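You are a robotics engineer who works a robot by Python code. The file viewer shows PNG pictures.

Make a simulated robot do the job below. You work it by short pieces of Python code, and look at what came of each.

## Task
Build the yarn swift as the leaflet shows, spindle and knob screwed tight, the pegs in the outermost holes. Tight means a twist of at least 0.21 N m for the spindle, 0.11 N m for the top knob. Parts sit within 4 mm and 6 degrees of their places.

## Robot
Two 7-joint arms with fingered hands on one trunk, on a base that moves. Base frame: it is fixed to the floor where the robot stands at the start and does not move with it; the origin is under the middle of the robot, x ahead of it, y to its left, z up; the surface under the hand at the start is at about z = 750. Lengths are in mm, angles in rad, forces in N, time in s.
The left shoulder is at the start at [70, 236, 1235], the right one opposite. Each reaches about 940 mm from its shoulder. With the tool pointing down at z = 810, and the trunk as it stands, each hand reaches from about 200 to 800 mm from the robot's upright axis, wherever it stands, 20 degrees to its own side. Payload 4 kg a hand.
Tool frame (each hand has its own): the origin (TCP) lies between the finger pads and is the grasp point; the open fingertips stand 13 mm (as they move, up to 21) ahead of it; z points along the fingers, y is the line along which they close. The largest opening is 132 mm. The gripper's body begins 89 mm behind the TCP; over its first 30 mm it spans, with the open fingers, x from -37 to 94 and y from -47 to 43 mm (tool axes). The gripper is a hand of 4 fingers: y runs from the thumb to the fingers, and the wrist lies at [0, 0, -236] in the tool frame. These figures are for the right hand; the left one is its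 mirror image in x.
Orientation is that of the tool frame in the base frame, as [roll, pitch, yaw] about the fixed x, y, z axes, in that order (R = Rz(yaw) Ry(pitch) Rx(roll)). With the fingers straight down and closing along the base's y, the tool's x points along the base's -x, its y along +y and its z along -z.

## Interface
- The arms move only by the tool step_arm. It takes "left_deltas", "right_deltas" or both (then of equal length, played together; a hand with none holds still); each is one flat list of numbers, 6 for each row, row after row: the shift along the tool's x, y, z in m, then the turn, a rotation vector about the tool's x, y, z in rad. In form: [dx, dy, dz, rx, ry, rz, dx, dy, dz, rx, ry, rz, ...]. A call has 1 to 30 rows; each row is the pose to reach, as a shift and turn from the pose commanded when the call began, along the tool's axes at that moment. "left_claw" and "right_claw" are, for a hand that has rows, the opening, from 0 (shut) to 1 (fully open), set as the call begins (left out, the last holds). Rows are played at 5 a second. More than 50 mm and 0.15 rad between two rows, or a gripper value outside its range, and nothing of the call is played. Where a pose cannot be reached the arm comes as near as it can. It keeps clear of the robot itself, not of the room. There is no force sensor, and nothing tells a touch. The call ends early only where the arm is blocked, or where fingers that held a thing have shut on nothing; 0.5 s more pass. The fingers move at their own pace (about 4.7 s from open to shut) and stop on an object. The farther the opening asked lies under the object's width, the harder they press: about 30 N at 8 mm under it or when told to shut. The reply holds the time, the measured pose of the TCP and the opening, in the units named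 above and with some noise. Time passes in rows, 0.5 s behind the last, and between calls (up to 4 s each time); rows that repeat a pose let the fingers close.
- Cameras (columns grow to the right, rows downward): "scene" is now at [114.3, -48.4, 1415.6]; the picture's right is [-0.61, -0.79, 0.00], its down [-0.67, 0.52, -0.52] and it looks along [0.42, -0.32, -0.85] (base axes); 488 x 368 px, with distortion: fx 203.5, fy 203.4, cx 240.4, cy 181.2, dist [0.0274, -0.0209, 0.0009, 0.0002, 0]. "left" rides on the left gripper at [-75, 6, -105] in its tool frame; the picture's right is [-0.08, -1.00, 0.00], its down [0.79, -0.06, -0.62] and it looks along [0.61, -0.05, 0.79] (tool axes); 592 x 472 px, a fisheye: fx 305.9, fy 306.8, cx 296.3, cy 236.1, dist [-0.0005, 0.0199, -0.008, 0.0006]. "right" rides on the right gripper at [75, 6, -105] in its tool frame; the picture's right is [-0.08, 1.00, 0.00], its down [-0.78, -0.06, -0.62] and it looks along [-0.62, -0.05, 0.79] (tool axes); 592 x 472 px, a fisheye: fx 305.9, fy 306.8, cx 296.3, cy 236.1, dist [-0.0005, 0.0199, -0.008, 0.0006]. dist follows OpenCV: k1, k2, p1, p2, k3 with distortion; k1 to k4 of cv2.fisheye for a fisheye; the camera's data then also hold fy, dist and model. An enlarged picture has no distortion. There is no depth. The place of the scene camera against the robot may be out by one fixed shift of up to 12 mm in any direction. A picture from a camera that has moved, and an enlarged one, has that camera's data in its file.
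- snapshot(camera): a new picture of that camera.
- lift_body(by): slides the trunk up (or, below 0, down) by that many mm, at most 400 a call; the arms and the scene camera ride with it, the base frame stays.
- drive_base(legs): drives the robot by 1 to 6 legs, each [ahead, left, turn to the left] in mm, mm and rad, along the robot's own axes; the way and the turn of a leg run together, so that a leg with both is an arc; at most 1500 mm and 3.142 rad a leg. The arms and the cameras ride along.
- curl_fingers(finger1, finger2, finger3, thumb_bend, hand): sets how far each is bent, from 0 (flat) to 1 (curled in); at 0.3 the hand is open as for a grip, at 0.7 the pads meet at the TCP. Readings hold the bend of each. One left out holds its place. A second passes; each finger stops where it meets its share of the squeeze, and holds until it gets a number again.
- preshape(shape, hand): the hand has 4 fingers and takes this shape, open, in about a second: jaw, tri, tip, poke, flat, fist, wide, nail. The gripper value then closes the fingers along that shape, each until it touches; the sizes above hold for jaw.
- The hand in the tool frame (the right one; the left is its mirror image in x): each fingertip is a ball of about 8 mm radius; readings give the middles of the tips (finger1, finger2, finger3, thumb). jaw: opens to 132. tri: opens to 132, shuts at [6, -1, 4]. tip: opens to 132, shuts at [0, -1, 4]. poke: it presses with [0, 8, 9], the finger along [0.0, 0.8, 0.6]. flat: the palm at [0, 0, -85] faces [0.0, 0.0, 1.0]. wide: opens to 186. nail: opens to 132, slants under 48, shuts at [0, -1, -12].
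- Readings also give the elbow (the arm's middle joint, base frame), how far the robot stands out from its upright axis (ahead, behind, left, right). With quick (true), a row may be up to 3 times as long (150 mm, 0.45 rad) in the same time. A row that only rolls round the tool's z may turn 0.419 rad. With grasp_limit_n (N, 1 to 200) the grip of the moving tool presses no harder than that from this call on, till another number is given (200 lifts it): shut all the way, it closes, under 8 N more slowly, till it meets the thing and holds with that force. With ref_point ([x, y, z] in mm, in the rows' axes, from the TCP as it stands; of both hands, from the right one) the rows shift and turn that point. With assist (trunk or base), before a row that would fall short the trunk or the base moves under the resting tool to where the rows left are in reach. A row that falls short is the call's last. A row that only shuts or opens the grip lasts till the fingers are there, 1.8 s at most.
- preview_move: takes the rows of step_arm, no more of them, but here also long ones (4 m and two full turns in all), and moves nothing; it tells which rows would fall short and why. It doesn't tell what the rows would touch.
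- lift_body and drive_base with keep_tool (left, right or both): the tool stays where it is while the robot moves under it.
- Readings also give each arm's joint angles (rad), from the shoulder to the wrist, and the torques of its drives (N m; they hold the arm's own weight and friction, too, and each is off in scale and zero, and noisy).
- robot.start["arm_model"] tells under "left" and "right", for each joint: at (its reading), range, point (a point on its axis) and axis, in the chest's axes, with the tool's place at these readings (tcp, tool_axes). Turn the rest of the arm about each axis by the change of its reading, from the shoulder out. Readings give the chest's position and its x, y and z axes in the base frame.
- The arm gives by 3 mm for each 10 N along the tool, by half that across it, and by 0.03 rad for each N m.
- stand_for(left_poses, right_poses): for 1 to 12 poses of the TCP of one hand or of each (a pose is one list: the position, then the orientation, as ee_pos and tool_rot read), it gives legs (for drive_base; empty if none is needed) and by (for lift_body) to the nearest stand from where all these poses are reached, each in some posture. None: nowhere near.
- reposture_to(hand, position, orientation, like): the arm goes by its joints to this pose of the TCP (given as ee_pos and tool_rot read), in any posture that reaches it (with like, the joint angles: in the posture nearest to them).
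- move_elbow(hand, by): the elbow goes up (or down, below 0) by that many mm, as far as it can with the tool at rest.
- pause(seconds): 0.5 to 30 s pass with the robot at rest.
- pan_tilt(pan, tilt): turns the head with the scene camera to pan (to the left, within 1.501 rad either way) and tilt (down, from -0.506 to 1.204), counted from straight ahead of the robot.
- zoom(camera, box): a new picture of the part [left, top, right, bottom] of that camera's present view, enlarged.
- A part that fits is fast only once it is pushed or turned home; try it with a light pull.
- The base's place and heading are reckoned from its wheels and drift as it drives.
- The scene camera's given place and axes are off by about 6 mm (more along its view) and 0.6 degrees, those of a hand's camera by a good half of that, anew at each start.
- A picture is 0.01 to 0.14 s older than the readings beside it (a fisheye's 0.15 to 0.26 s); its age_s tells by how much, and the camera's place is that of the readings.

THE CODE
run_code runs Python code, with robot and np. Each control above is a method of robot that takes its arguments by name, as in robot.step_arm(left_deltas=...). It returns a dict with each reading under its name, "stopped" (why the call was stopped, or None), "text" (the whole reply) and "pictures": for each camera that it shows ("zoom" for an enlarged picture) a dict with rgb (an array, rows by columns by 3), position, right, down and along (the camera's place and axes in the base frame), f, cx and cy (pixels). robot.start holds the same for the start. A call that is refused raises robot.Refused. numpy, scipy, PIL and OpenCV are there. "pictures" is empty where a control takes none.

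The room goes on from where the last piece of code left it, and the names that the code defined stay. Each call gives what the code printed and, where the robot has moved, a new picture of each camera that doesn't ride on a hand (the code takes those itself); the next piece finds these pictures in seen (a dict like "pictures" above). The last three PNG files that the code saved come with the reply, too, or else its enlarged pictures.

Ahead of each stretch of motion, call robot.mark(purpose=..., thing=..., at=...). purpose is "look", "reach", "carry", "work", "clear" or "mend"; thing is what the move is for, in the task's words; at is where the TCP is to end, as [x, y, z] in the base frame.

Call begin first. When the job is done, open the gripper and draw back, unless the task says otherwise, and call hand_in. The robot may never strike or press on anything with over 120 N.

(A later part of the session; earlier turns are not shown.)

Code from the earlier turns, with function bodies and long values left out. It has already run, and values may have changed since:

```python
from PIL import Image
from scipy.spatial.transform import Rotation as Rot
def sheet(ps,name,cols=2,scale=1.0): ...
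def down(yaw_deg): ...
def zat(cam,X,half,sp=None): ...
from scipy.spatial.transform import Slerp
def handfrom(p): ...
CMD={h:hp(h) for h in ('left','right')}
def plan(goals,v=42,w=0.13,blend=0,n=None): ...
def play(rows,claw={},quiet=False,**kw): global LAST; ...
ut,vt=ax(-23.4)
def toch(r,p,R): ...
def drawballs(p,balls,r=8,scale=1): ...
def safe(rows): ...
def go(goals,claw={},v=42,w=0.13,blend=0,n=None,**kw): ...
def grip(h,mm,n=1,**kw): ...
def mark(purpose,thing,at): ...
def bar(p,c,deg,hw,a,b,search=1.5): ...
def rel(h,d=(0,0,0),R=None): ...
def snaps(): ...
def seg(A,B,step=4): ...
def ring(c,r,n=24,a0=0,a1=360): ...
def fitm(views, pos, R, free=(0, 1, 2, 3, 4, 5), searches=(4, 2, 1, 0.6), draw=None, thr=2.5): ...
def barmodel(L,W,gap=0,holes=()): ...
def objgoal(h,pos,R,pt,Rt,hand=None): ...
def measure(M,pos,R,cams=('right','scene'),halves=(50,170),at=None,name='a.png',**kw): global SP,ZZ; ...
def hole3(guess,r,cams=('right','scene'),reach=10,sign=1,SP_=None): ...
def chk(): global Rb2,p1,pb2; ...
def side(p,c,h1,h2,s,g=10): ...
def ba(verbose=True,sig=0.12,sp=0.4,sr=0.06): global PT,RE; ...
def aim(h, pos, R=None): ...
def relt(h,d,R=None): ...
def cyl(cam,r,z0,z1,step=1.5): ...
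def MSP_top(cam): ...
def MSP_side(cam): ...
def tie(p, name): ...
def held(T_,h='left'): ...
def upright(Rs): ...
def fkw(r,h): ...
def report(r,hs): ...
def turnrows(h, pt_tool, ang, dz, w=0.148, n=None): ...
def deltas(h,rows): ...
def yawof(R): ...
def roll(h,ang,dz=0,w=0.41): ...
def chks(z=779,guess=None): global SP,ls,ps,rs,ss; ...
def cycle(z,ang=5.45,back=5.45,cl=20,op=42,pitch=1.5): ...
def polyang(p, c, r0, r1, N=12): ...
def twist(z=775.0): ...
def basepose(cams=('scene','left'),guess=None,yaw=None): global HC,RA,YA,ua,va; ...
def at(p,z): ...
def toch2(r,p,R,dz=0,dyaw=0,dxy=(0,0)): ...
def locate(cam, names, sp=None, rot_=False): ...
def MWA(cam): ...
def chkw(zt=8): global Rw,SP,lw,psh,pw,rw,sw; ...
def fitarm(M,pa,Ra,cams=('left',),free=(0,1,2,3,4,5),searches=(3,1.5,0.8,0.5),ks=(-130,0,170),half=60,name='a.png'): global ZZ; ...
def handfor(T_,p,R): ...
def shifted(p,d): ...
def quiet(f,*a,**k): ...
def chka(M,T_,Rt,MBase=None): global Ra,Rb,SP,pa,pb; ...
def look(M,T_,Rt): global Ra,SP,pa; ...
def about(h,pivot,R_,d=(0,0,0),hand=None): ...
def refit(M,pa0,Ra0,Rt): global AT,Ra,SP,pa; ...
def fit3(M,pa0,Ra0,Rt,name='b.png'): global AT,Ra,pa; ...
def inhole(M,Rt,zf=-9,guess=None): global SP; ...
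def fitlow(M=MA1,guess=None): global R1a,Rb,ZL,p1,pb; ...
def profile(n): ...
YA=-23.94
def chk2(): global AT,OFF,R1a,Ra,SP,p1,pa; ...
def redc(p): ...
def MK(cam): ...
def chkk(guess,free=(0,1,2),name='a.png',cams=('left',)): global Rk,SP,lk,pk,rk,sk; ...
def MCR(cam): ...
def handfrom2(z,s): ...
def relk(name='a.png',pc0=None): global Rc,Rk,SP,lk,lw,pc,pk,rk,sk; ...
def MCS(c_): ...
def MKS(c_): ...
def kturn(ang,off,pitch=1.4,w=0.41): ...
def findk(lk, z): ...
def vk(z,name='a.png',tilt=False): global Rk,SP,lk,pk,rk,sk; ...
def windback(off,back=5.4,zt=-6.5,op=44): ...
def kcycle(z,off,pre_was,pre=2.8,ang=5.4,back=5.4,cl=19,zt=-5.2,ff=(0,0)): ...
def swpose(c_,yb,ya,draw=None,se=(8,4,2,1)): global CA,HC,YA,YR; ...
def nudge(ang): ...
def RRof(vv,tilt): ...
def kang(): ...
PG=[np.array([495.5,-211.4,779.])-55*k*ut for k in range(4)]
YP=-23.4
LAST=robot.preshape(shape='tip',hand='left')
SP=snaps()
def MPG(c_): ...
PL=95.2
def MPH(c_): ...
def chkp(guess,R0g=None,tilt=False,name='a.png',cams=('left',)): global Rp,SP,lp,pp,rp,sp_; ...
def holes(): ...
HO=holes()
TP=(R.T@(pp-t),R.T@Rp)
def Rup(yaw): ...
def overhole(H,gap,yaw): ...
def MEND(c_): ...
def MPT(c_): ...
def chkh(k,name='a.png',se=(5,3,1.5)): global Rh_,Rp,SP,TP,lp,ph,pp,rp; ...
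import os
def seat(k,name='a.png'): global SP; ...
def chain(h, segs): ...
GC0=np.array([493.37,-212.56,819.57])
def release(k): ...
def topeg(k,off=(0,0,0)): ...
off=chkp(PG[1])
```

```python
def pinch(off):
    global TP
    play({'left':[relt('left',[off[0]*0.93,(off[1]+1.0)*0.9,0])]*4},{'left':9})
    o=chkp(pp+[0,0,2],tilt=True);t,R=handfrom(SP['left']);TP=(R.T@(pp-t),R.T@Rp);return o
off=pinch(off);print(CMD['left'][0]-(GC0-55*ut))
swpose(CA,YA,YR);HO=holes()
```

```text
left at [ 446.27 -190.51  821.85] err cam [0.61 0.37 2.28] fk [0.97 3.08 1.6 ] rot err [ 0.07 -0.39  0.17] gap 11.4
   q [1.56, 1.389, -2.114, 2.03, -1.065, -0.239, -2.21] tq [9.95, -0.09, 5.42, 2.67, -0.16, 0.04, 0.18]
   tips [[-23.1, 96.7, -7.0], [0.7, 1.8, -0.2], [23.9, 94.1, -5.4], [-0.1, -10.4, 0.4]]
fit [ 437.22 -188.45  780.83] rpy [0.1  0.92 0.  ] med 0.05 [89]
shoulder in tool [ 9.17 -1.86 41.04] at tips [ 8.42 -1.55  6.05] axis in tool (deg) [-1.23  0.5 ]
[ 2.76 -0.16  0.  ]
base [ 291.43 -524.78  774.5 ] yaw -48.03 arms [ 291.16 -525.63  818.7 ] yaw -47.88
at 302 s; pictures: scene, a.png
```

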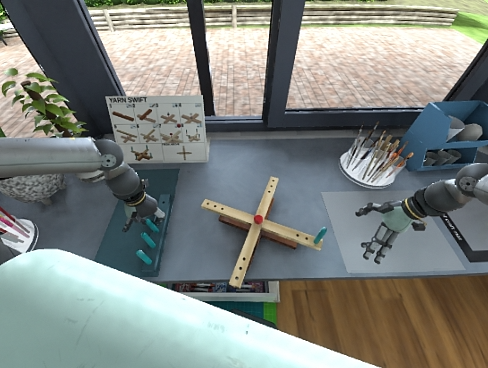

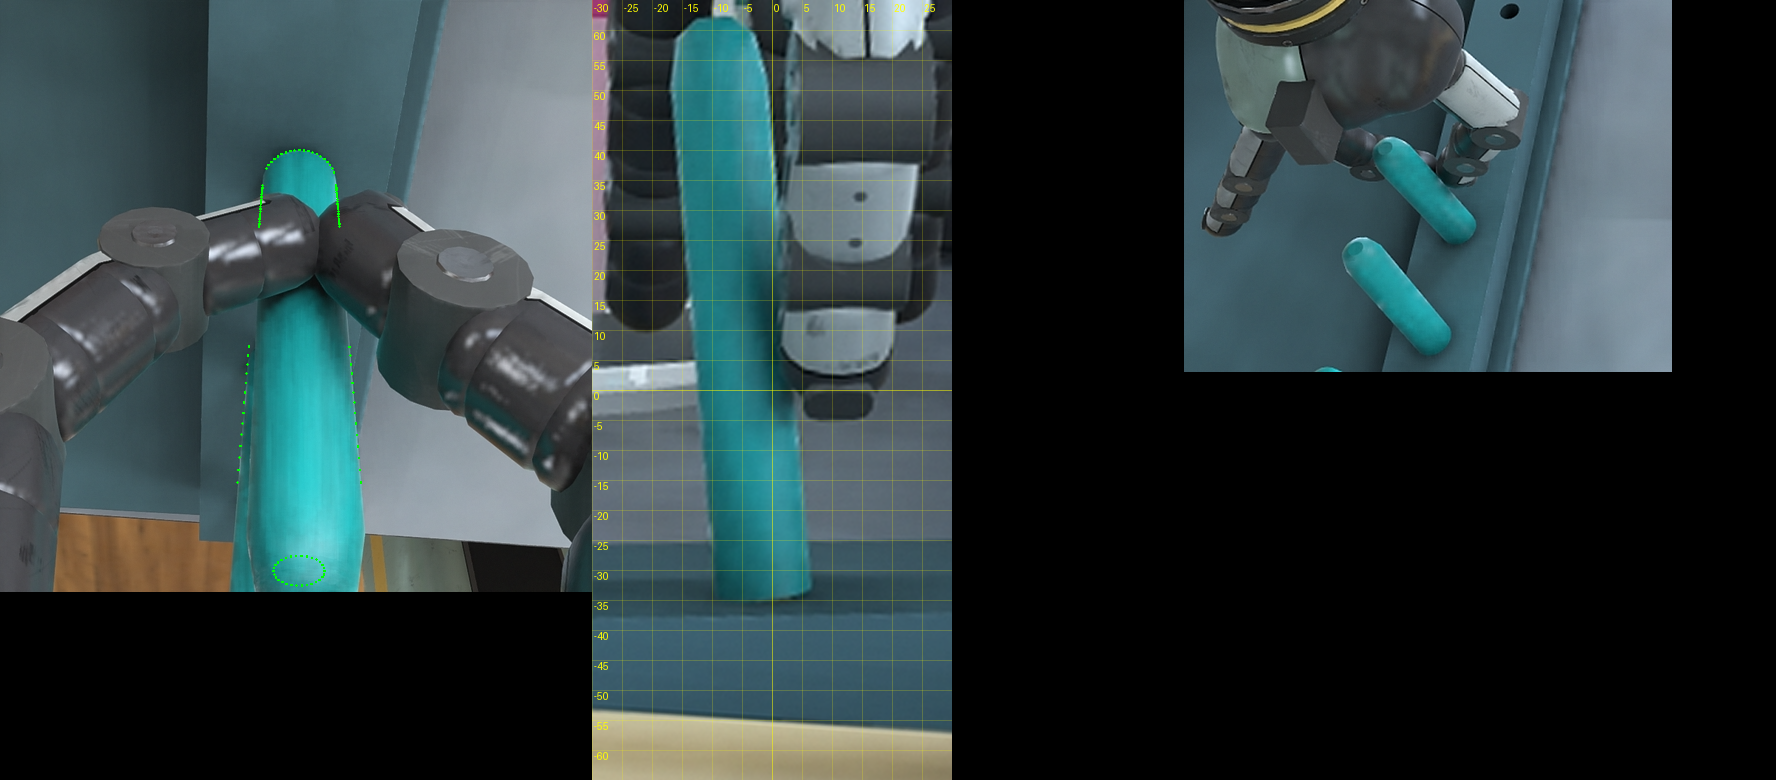

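```python
mark('mend','peg 2 (grip anew)',CMD['left'][0]-9*ut)
p0,R0_=CMD['left']
play({'left':[(p0,R0_)]*3+[relt('left',[4,0,0]),relt('left',[8,-0.5,0])]},{'left':32})
def MPH(c_):
    a=np.degrees(np.arctan2(c_[1],c_[0]))
    return np.vstack([cyl(c_,7.95,2,20,1),cyl(c_,7.95,55,84,2),ring((0,0,PL),2.95,30),ring((0,0,0),7.95,20,a-70,a+70)])
off=chkp(np.array([437.3,-187.8,779]),tilt=True)
sheet([zat('scene',at(PG[2],790),190,SP['scene']),zat('right',at(PG[2],810),170,SP['right'])],'b.png',scale=1.5)
```

```text
left at [ 437.74 -186.71  821.92] err cam [-0.37  1.45  2.35] fk [0.39 2.26 2.08] rot err [ 0.02 -0.56  0.26] gap 31.8
   q [1.555, 1.401, -2.114, 2.058, -1.065, -0.257, -2.197] tq [10.14, 0.64, 5.31, 2.64, 0.0, -0.08, 0.08]
   tips [[-22.9, 102.9, -11.8], [0.5, 24.3, 5.1], [23.3, 103.3, -12.7], [0.8, -24.9, 4.3]]
fit [ 434.62 -186.43  780.32] rpy [-0.01 -0.1   0.  ] med 0.02 [111]
shoulder in tool [ 3.35 -1.14 41.57] at tips [ 3.1  -1.01  6.57] axis in tool (deg) [-0.41  0.21]
at 304 s; pictures: scene, a.png, b.png
```

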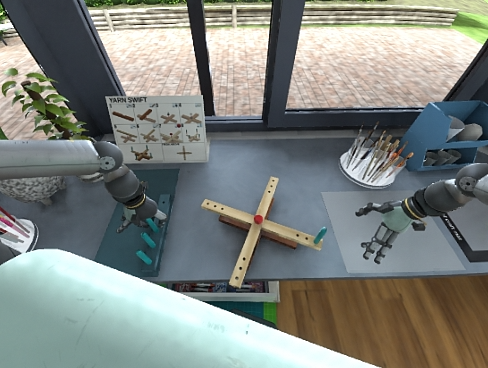

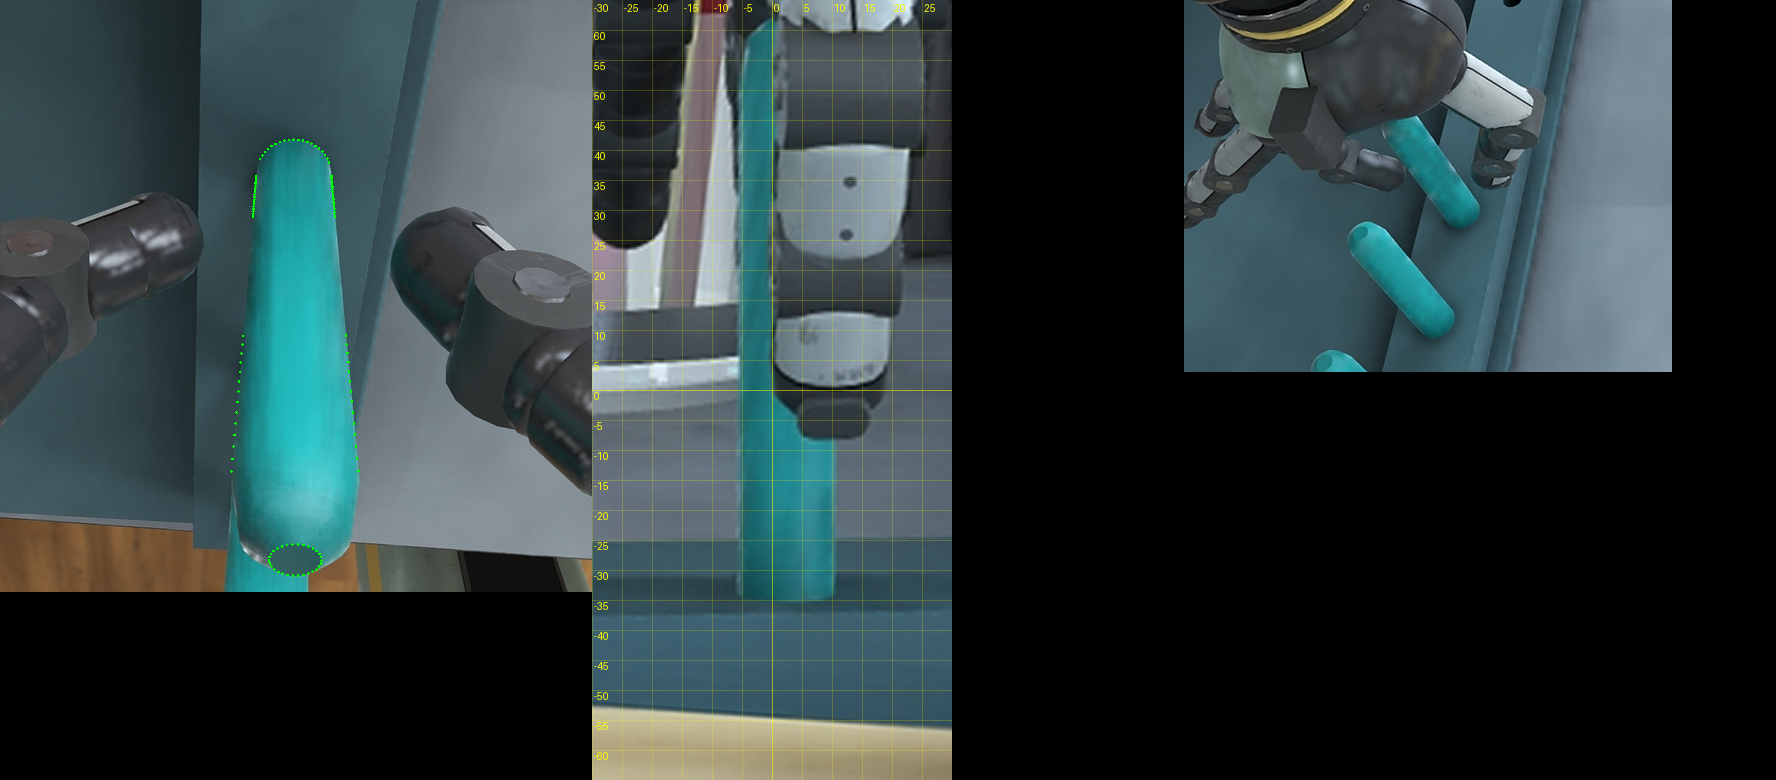

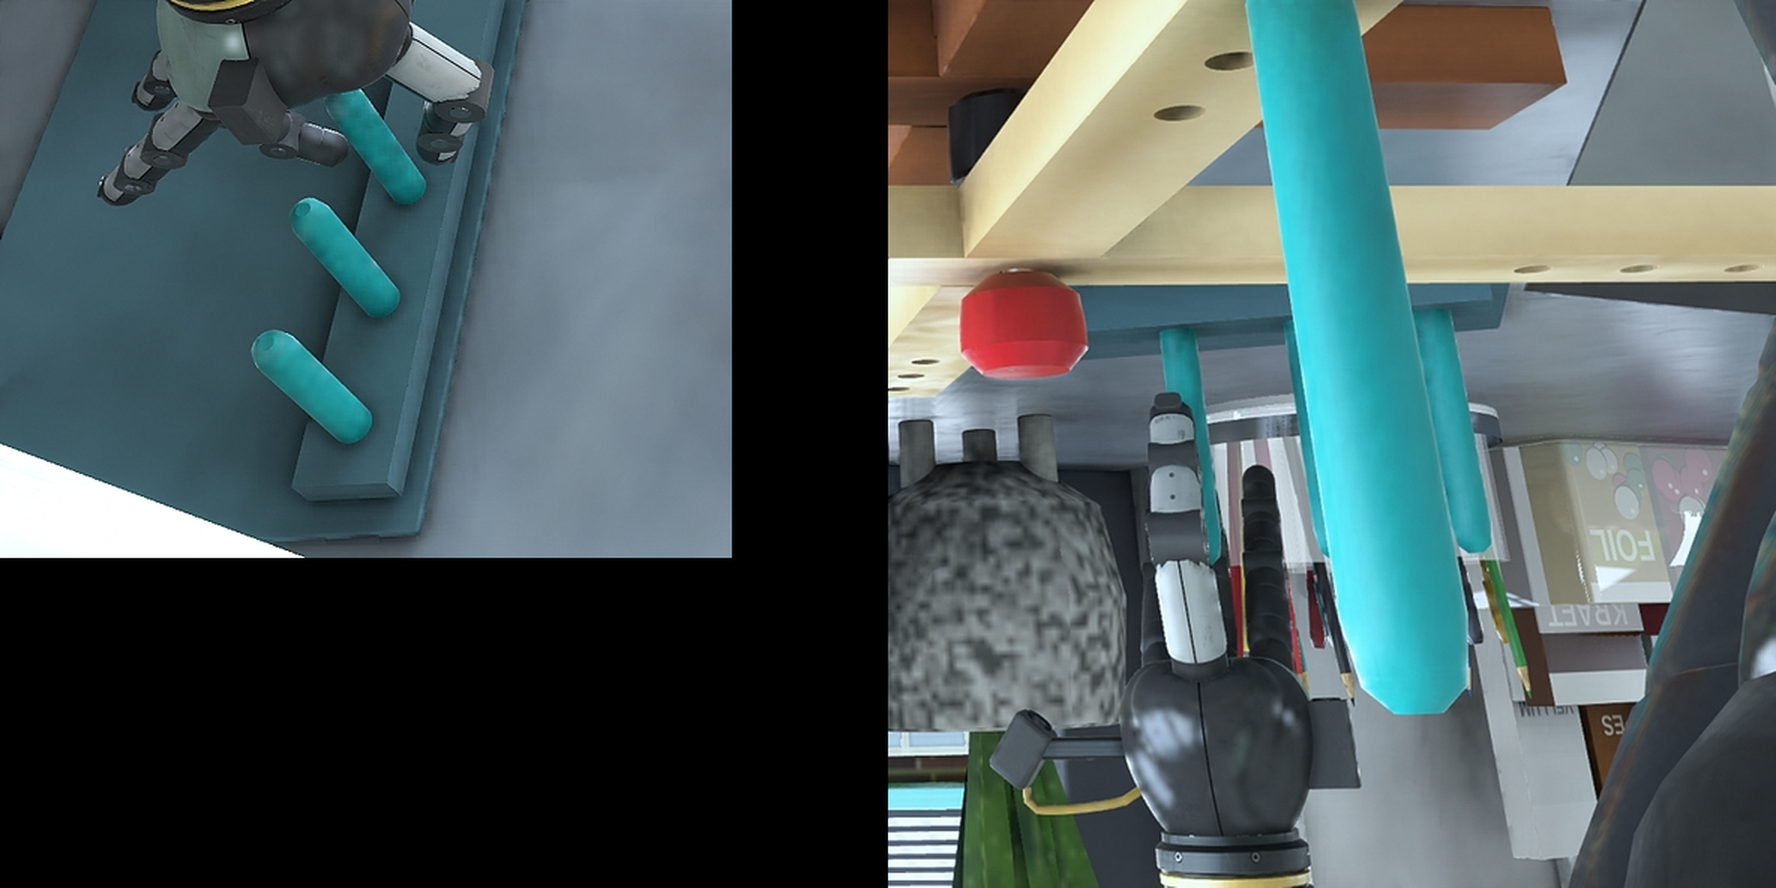

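```python
off=chkp(pp,tilt=True);print(SP['left'].get('age_s'),handfrom(SP['left'])[0])
t,R=handfrom(SP['left'])
balls=[t+R@(np.array(b_)+[dx,0,0]) for b_ in (LAST['left_fingertips'][1],LAST['left_fingertips'][3]) for dx in (0,)]
sheet([drawballs(lp,balls),drawballs(zat('scene',t,45),balls)],'b.png',scale=1.5)
```

```text
fit [ 434.6  -186.43  780.28] rpy [-0.02 -0.11  0.  ] med 0.02 [109]
shoulder in tool [ 3.37 -1.15 41.6 ] at tips [ 3.12 -1.02  6.6 ] axis in tool (deg) [-0.4   0.21]
0.229 [ 437.74 -186.71  821.92]
at 304 s; pictures: a.png, b.png
```

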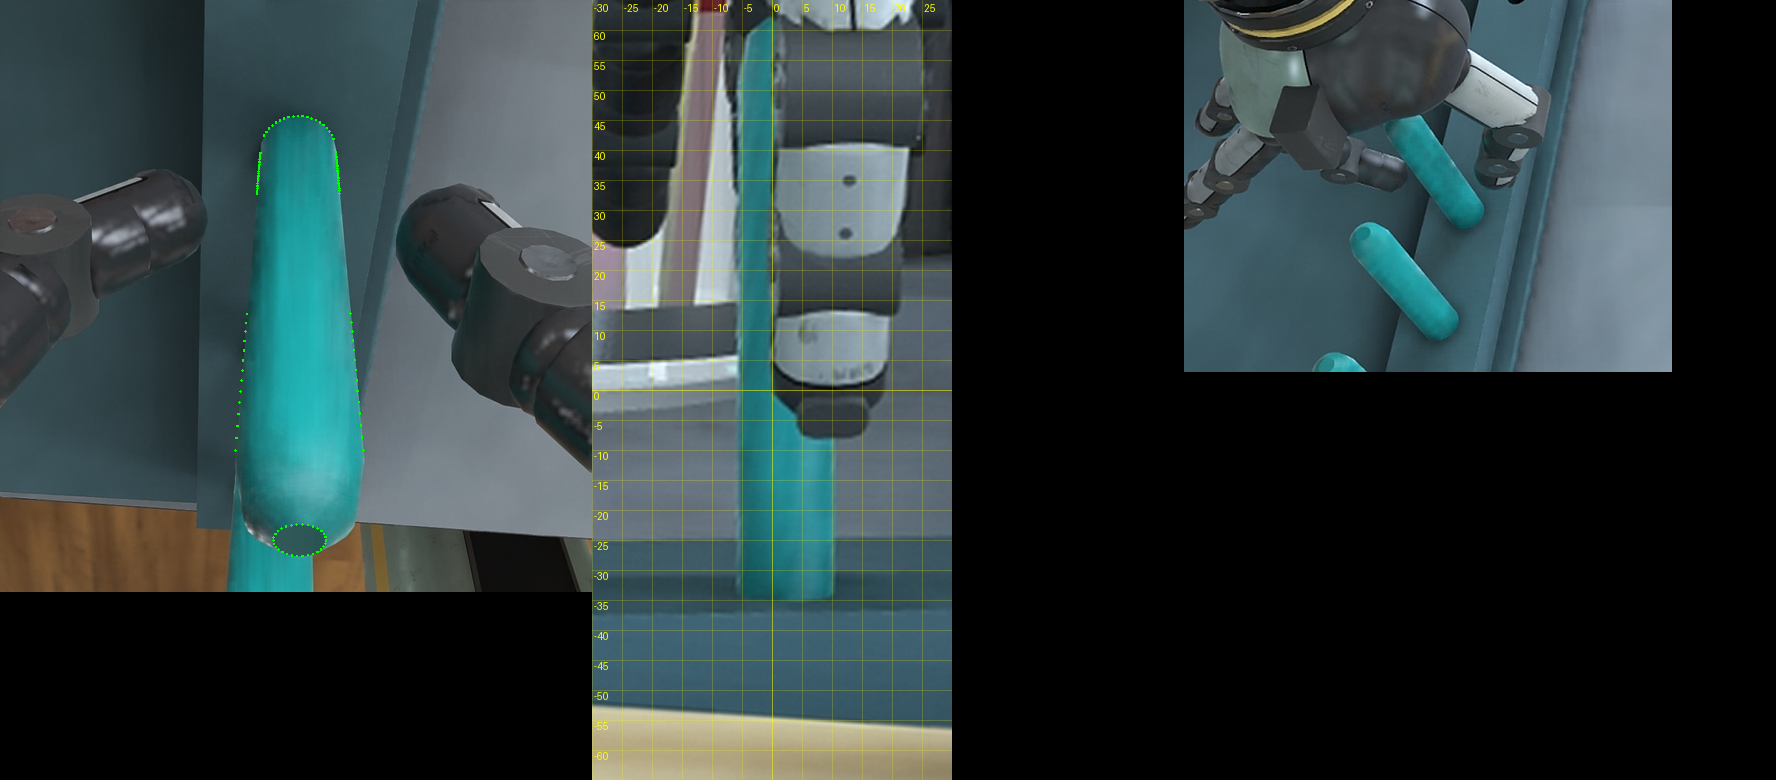

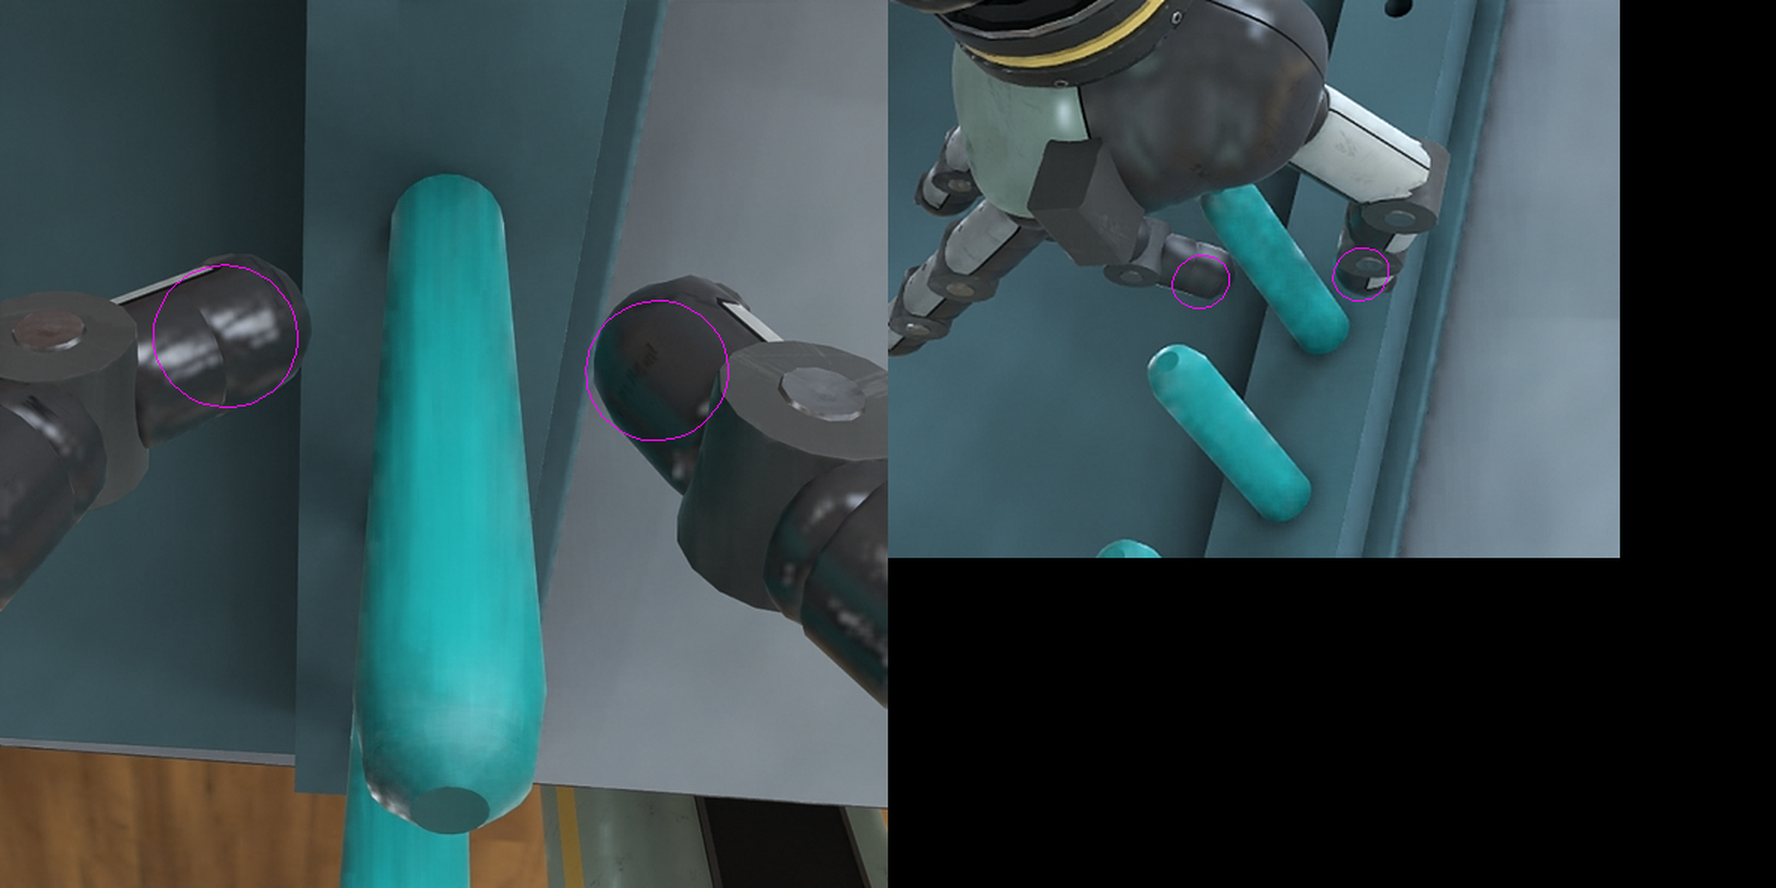

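```python
play({'left':[relt('left',[2.1,-0.3,0])]*2},{'left':24})
off=chkp(np.array([437.4,-188.2,779]),tilt=True)
```

```text
left at [ 435.13 -186.18  820.3 ] err cam [-0.94  1.42  0.73] fk [-0.29  2.9   1.3 ] rot err [ 0.05 -0.34  0.28] gap 23.8
   q [1.552, 1.405, -2.115, 2.063, -1.063, -0.258, -2.197] tq [9.57, -0.72, 5.48, 2.75, -0.03, -0.06, 0.11]
   tips [[-22.5, 101.7, -12.3], [-0.1, 18.0, 4.6], [22.9, 98.7, -9.3], [-0.4, -20.4, 3.2]]
fit [ 437.21 -188.48  779.55] rpy [ 1.31 -0.42  0.  ] med 0.02 [113]
shoulder in tool [-2.61 -1.43 40.76] at tips [-2.87 -2.16  5.77] axis in tool (deg) [-0.42 -1.19]
at 305 s; pictures: scene, a.png
```

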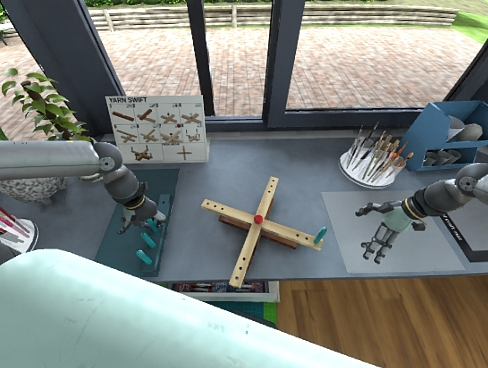

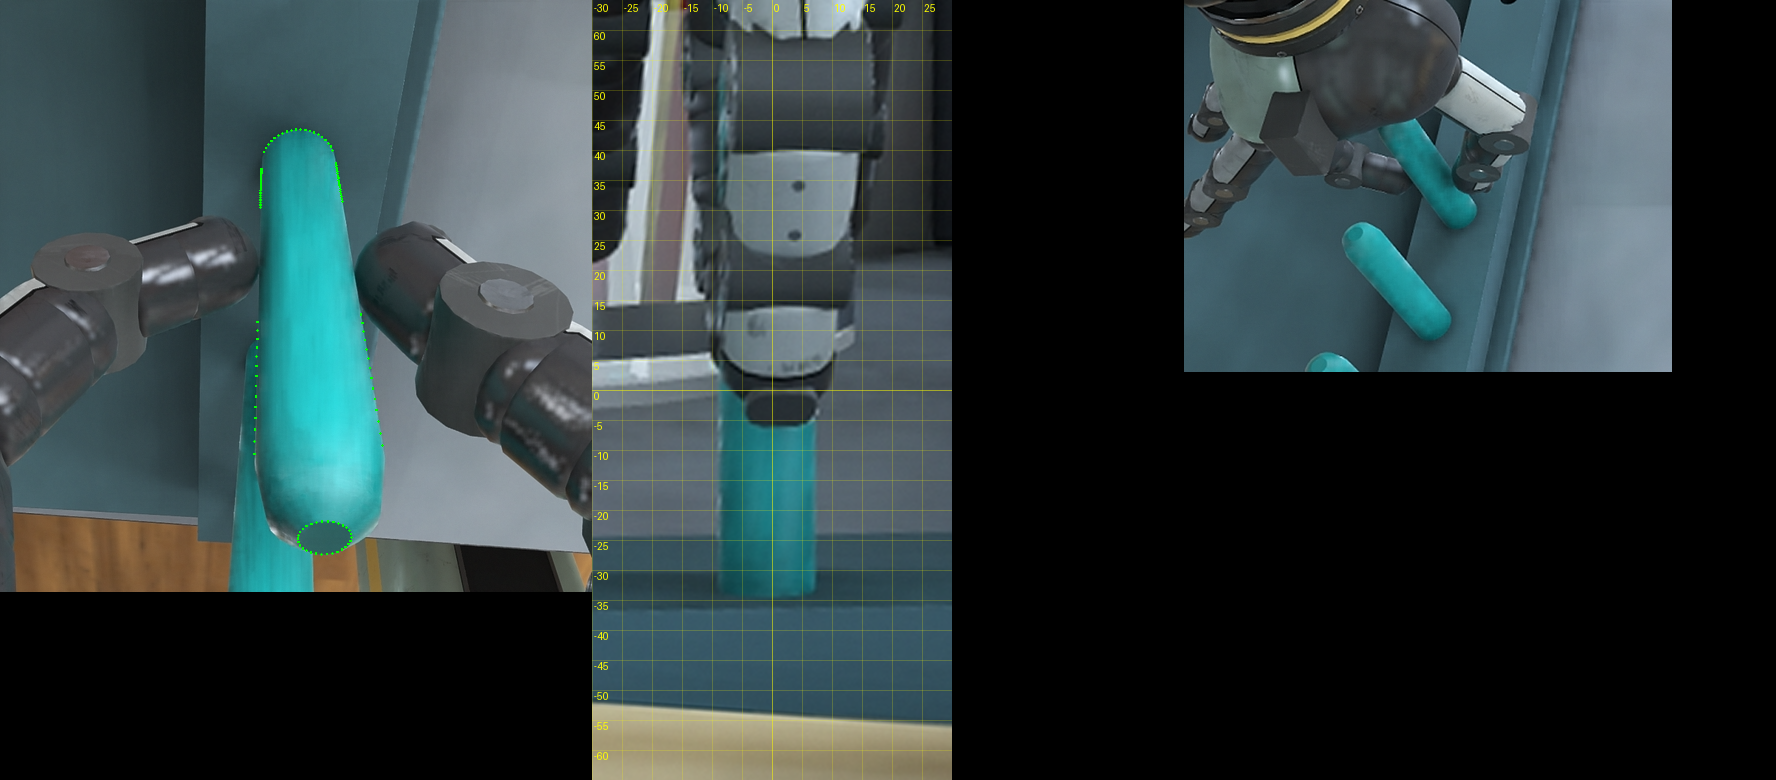

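```python
def pinch(d=(0,0,0),n=2):
    global TP
    play({'left':[relt('left',d)]*n},{'left':13})
    o=chkp(pp+[0,0,1.5],tilt=True);t,R=handfrom(SP['left']);TP=(R.T@(pp-t),R.T@Rp);return o
off=pinch()
```

```text
left at [ 435.15 -186.12  820.3 ] err cam [-0.91  1.49  0.73] fk [0.18 3.06 1.31] rot err [ 0.08 -0.35  0.27] gap 15.0
   q [1.552, 1.405, -2.115, 2.063, -1.063, -0.26, -2.197] tq [9.78, -0.2, 5.17, 3.18, 0.0, -0.01, 0.18]
   tips [[-23.1, 87.4, -0.8], [0.3, 12.7, 3.6], [23.4, 89.9, -1.4], [-0.3, -14.7, 3.9]]
fit [ 436.93 -188.45  780.49] rpy [ 0.1   0.29 -0.  ] med 0.02 [113]
shoulder in tool [-2.35 -1.59 39.82] at tips [-2.71 -1.45  4.82] axis in tool (deg) [-0.6   0.23]
at 306 s; pictures: scene, a.png
```

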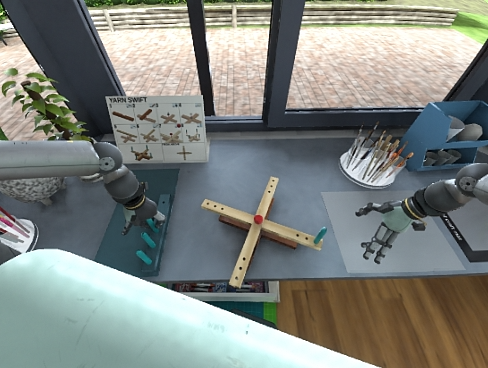

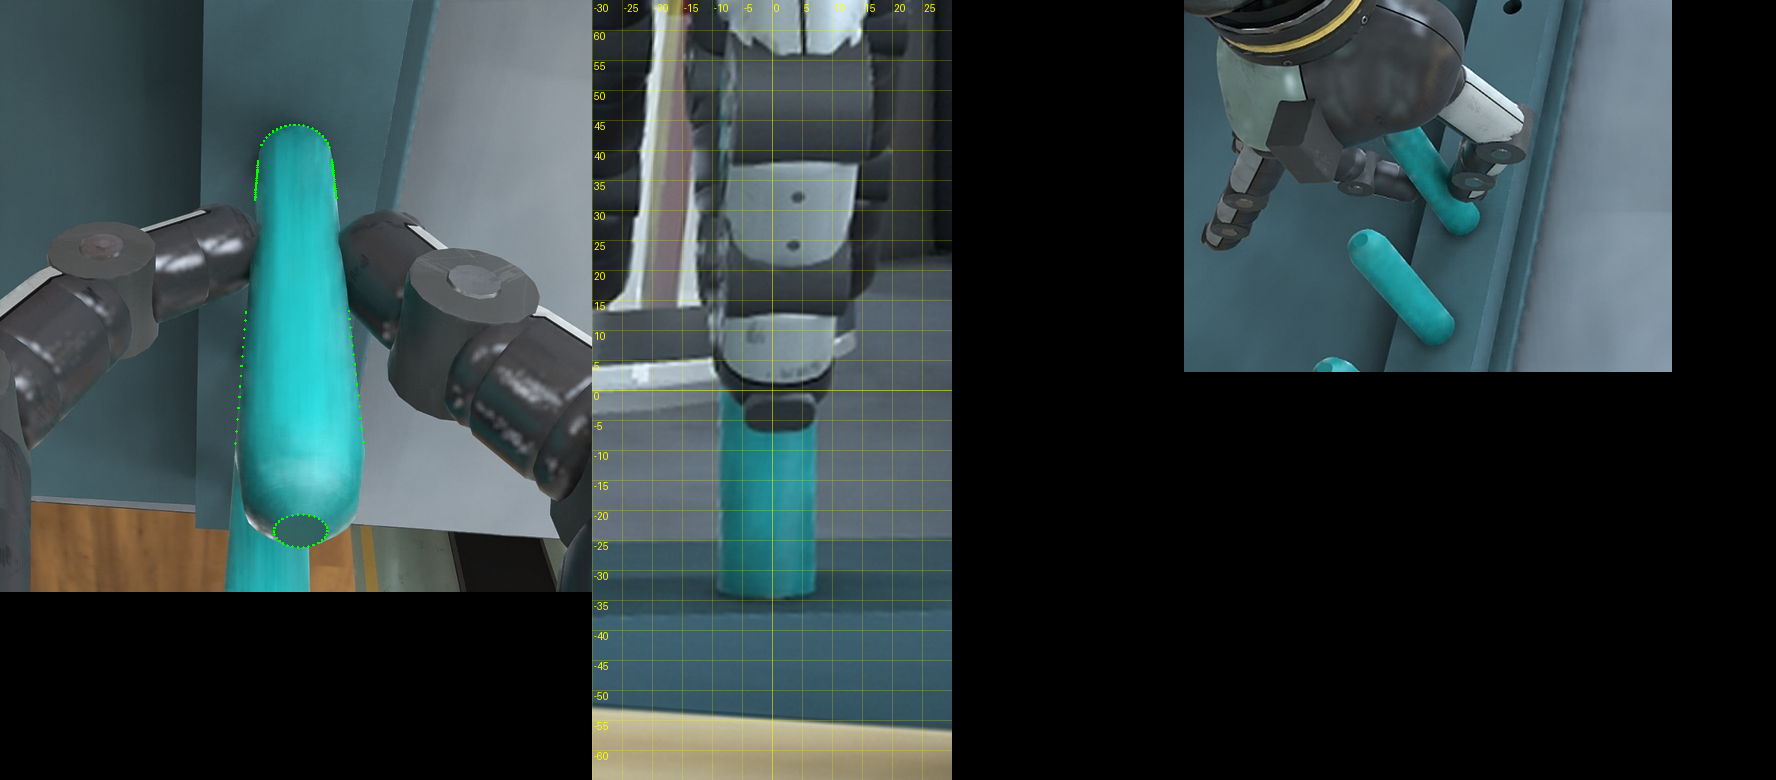

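```python
def carry(k,yaw,bias=(2,0,-1),gap=7):
    mark('carry','peg %d'%(k+1),HO[k]+[0,0,39])
    p0,R0_=CMD['left'];p1,R1=overhole(HO[k],gap,yaw);p1=p1-np.array(bias)
    r0=[(p0+[0,0,z],R0_) for z in (5,14,26)]
    keep=CMD['left'];CMD['left']=r0[-1];L=np.linalg.norm((p1-p0)[:2]);f=min(0.3,60/L);S=Slerp([0,1],Rot.from_matrix([R0_,R1]))
    try: r1=plan({'left':[(p0+[0,0,50],R0_),(at(p0+f*(p1-p0),906),S(f).as_matrix()),(at(p1-f*(p1-p0),906),S(1-f).as_matrix()),(p1,R1)]},v=44,blend=20)['left']
    finally: CMD['left']=keep
    play(safe({'left':r0+r1+[r1[-1]]}))
    return chkh(k)
d,e1,w=carry(1,-45)
```

```text
left at [ 425.58 -673.08  881.33] err cam [ 3.21 -2.08 -1.17] fk [ 3.79 -1.05  1.01] rot err [ 0.07 -0.24  0.52] gap 15.6
   q [1.569, -0.082, -2.133, 0.67, -1.19, 0.419, -2.325] tq [27.5, 0.82, 3.73, -3.8, 0.02, -0.13, 0.14]
   tips [[-23.2, 96.2, -7.5], [0.2, 14.7, 4.7], [23.3, 96.4, -6.6], [-0.3, -16.4, 3.1]]
fit [ 426.26 -676.08  840.04] rpy [ -0.44   0.07 -21.35] med 0.02 [111]
fit [ 426.14 -674.46  818.45] rpy [  0.     0.   -47.54] med 0.04 [83]
shoulder in tool [-2.07 -1.99 41.31] axis in tool [-0.6   0.89] world tilt [0.23 0.39]
LEFT tip-hole [ 0.05 -1.73  5.59]  across right view 1.53 along -0.81
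at 310 s; pictures: scene, a.png
```

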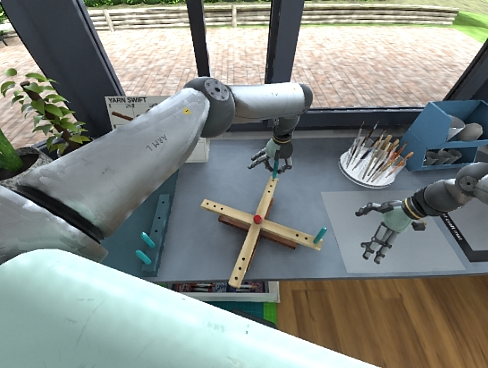

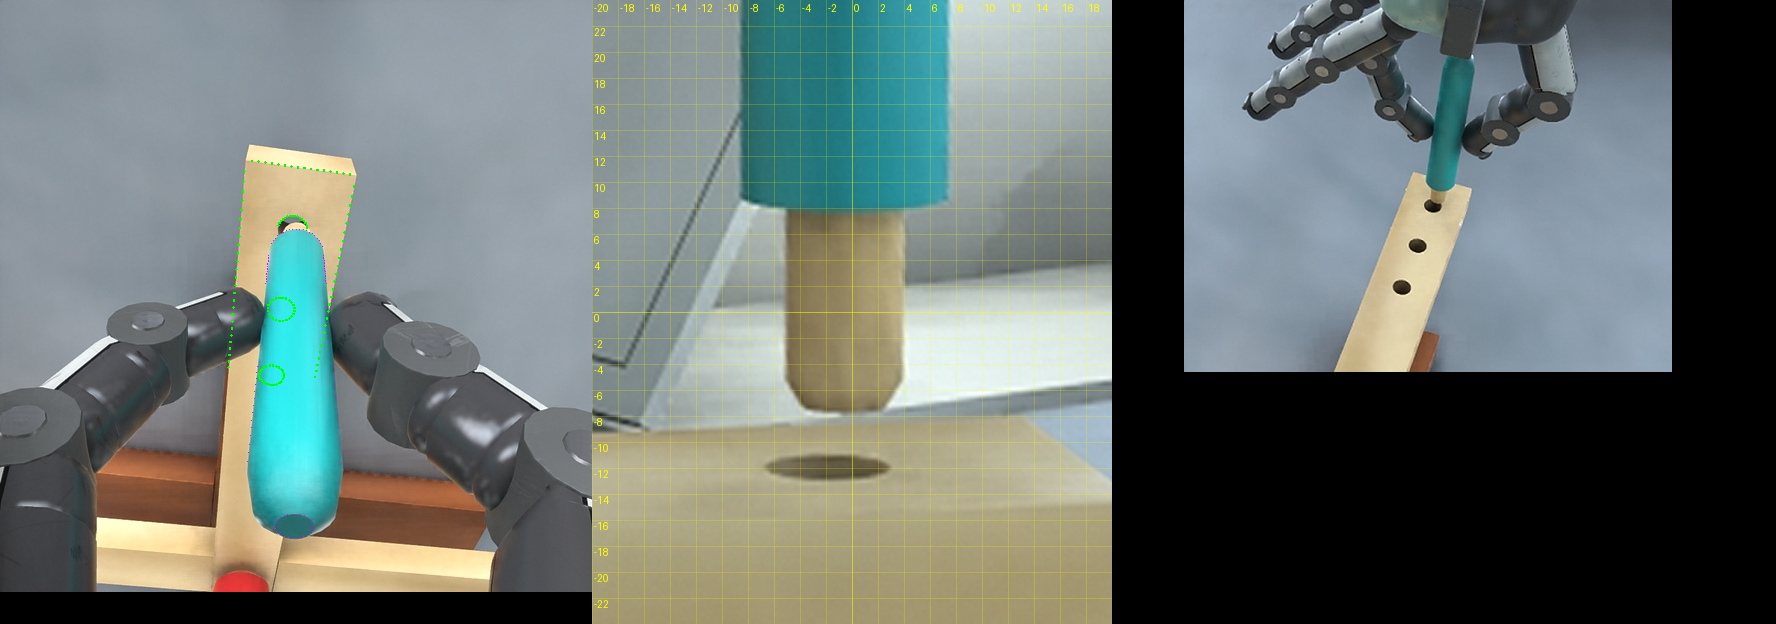

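```python
dl=-1.35*e1+0.8*w
play(safe({'left':[rel('left',dl*a_-[0,0,z]) for a_,z in ((1,2),(1,3.2))]}))
HO[1]=ph.copy();d,e1,w=chkh(1)
```

```text
left at [ 425.75 -670.72  878.26] err cam [ 3.36 -1.28 -1.04] fk [ 4.   -0.29  0.88] rot err [ 0.12 -0.35  0.44] gap 13.3
   q [1.566, -0.07, -2.126, 0.688, -1.185, 0.405, -2.318] tq [27.4, -0.26, 2.85, -4.26, -0.01, -0.03, 0.14]
   tips [[-22.7, 82.5, 2.4], [0.2, 13.5, 5.7], [23.2, 82.9, 1.3], [-0.3, -16.4, 3.1]]
fit [ 426.19 -674.03  837.68] rpy [ -1.1    0.39 -21.43] med 0.02 [113]
fit [ 426.5  -673.98  818.86] rpy [  0.     0.   -47.54] med 0.04 [82]
shoulder in tool [-2.1  -2.45 40.59] axis in tool [-0.69  1.73] world tilt [0.76 0.88]
LEFT tip-hole [-0.52 -0.3   2.82]  across right view 0.00 along -0.60
at 311 s; pictures: scene, a.png
```

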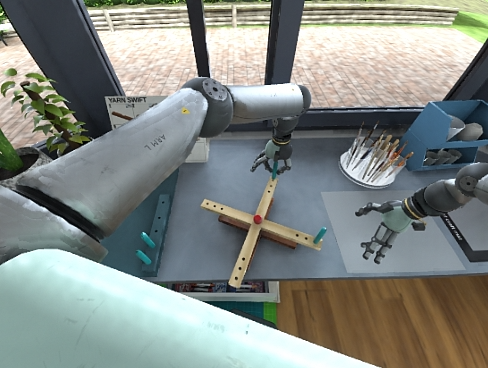

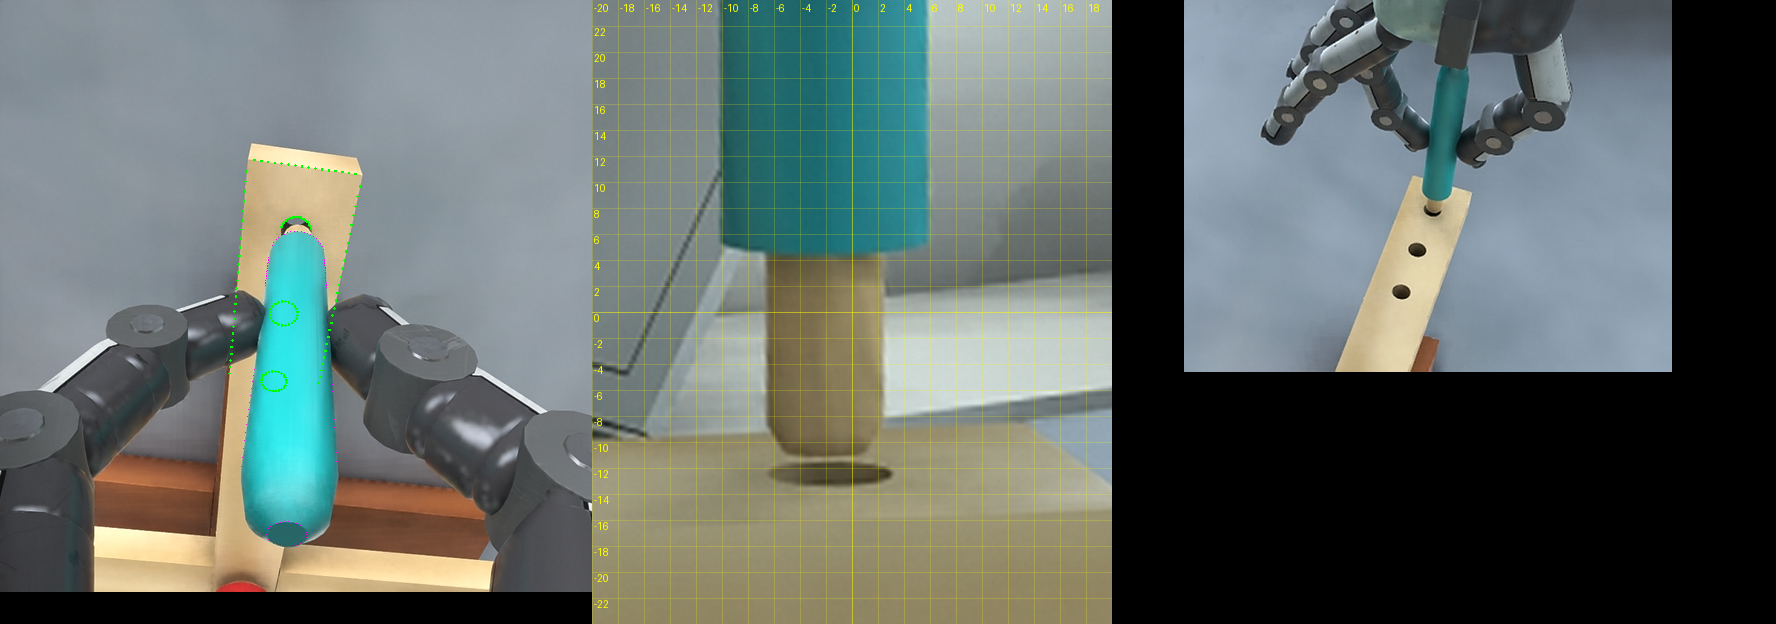

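```python
def insert(k,dl,gap):
    global d,e1,w
    z0=TP[0][2]
    play(safe({'left':[rel('left',dl-[0,0,z]) for z in (0.4*gap,gap+0.7,gap+3,gap+5)]}))
    HO[k]=ph.copy();d,e1,w=chkh(k,'b.png')
    assert d[2]<-2.5 and abs(TP[0][2]-z0)<1.5 and np.hypot(*np.degrees(Rp[:2,2]))<3,'not in'
    mark('work','peg %d (press home)'%(k+1),CMD['left'][0]-[0,0,13.5])
    play(safe({'left':[rel('left',[0,0,-z]) for z in (3,7.5,11.5,13.5)]}))
    seat(k)
insert(1,0.3*e1+0.5*w,2.0)
```

```text
left at [ 425.88 -668.72  872.19] err cam [ 2.91  0.73 -0.11] fk [3.17 0.24 0.99] rot err [ 0.14 -0.23  0.37] gap 13.2
   q [1.553, -0.075, -2.133, 0.675, -1.176, 0.407, -2.321] tq [27.23, -0.26, 3.24, -4.66, -0.06, 0.0, 0.11]
   tips [[-22.9, 86.0, 0.1], [0.2, 13.5, 5.7], [23.0, 86.2, -0.6], [-0.3, -16.4, 3.1]]
fit [ 426.27 -671.98  831.3 ] rpy [ -1.01   0.34 -21.5 ] med 0.03 [112]
fit [ 425.95 -672.55  818.67] rpy [  0.     0.   -47.66] med 0.03 [71]
shoulder in tool [-2.09 -2.4  40.9 ] axis in tool [-0.58  1.55] world tilt [0.68 0.81]
LEFT tip-hole [ 0.13  0.34 -3.37]  across right view -0.24 along 0.28
left at [ 427.14 -668.77  858.75] err cam [ 4.16  0.68 -0.05] fk [4.77 0.43 0.71] rot err [ 0.13 -0.27  0.52] gap 13.3
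   q [1.525, -0.091, -2.155, 0.635, -1.155, 0.417, -2.33] tq [27.25, -0.43, 2.98, -3.95, 0.03, -0.1, 0.22]
   tips [[-23.1, 93.0, -3.5], [0.2, 13.5, 5.7], [23.7, 90.1, -3.5], [-0.3, -16.4, 3.1]]
at 314 s; pictures: scene, b.png, a.png
```

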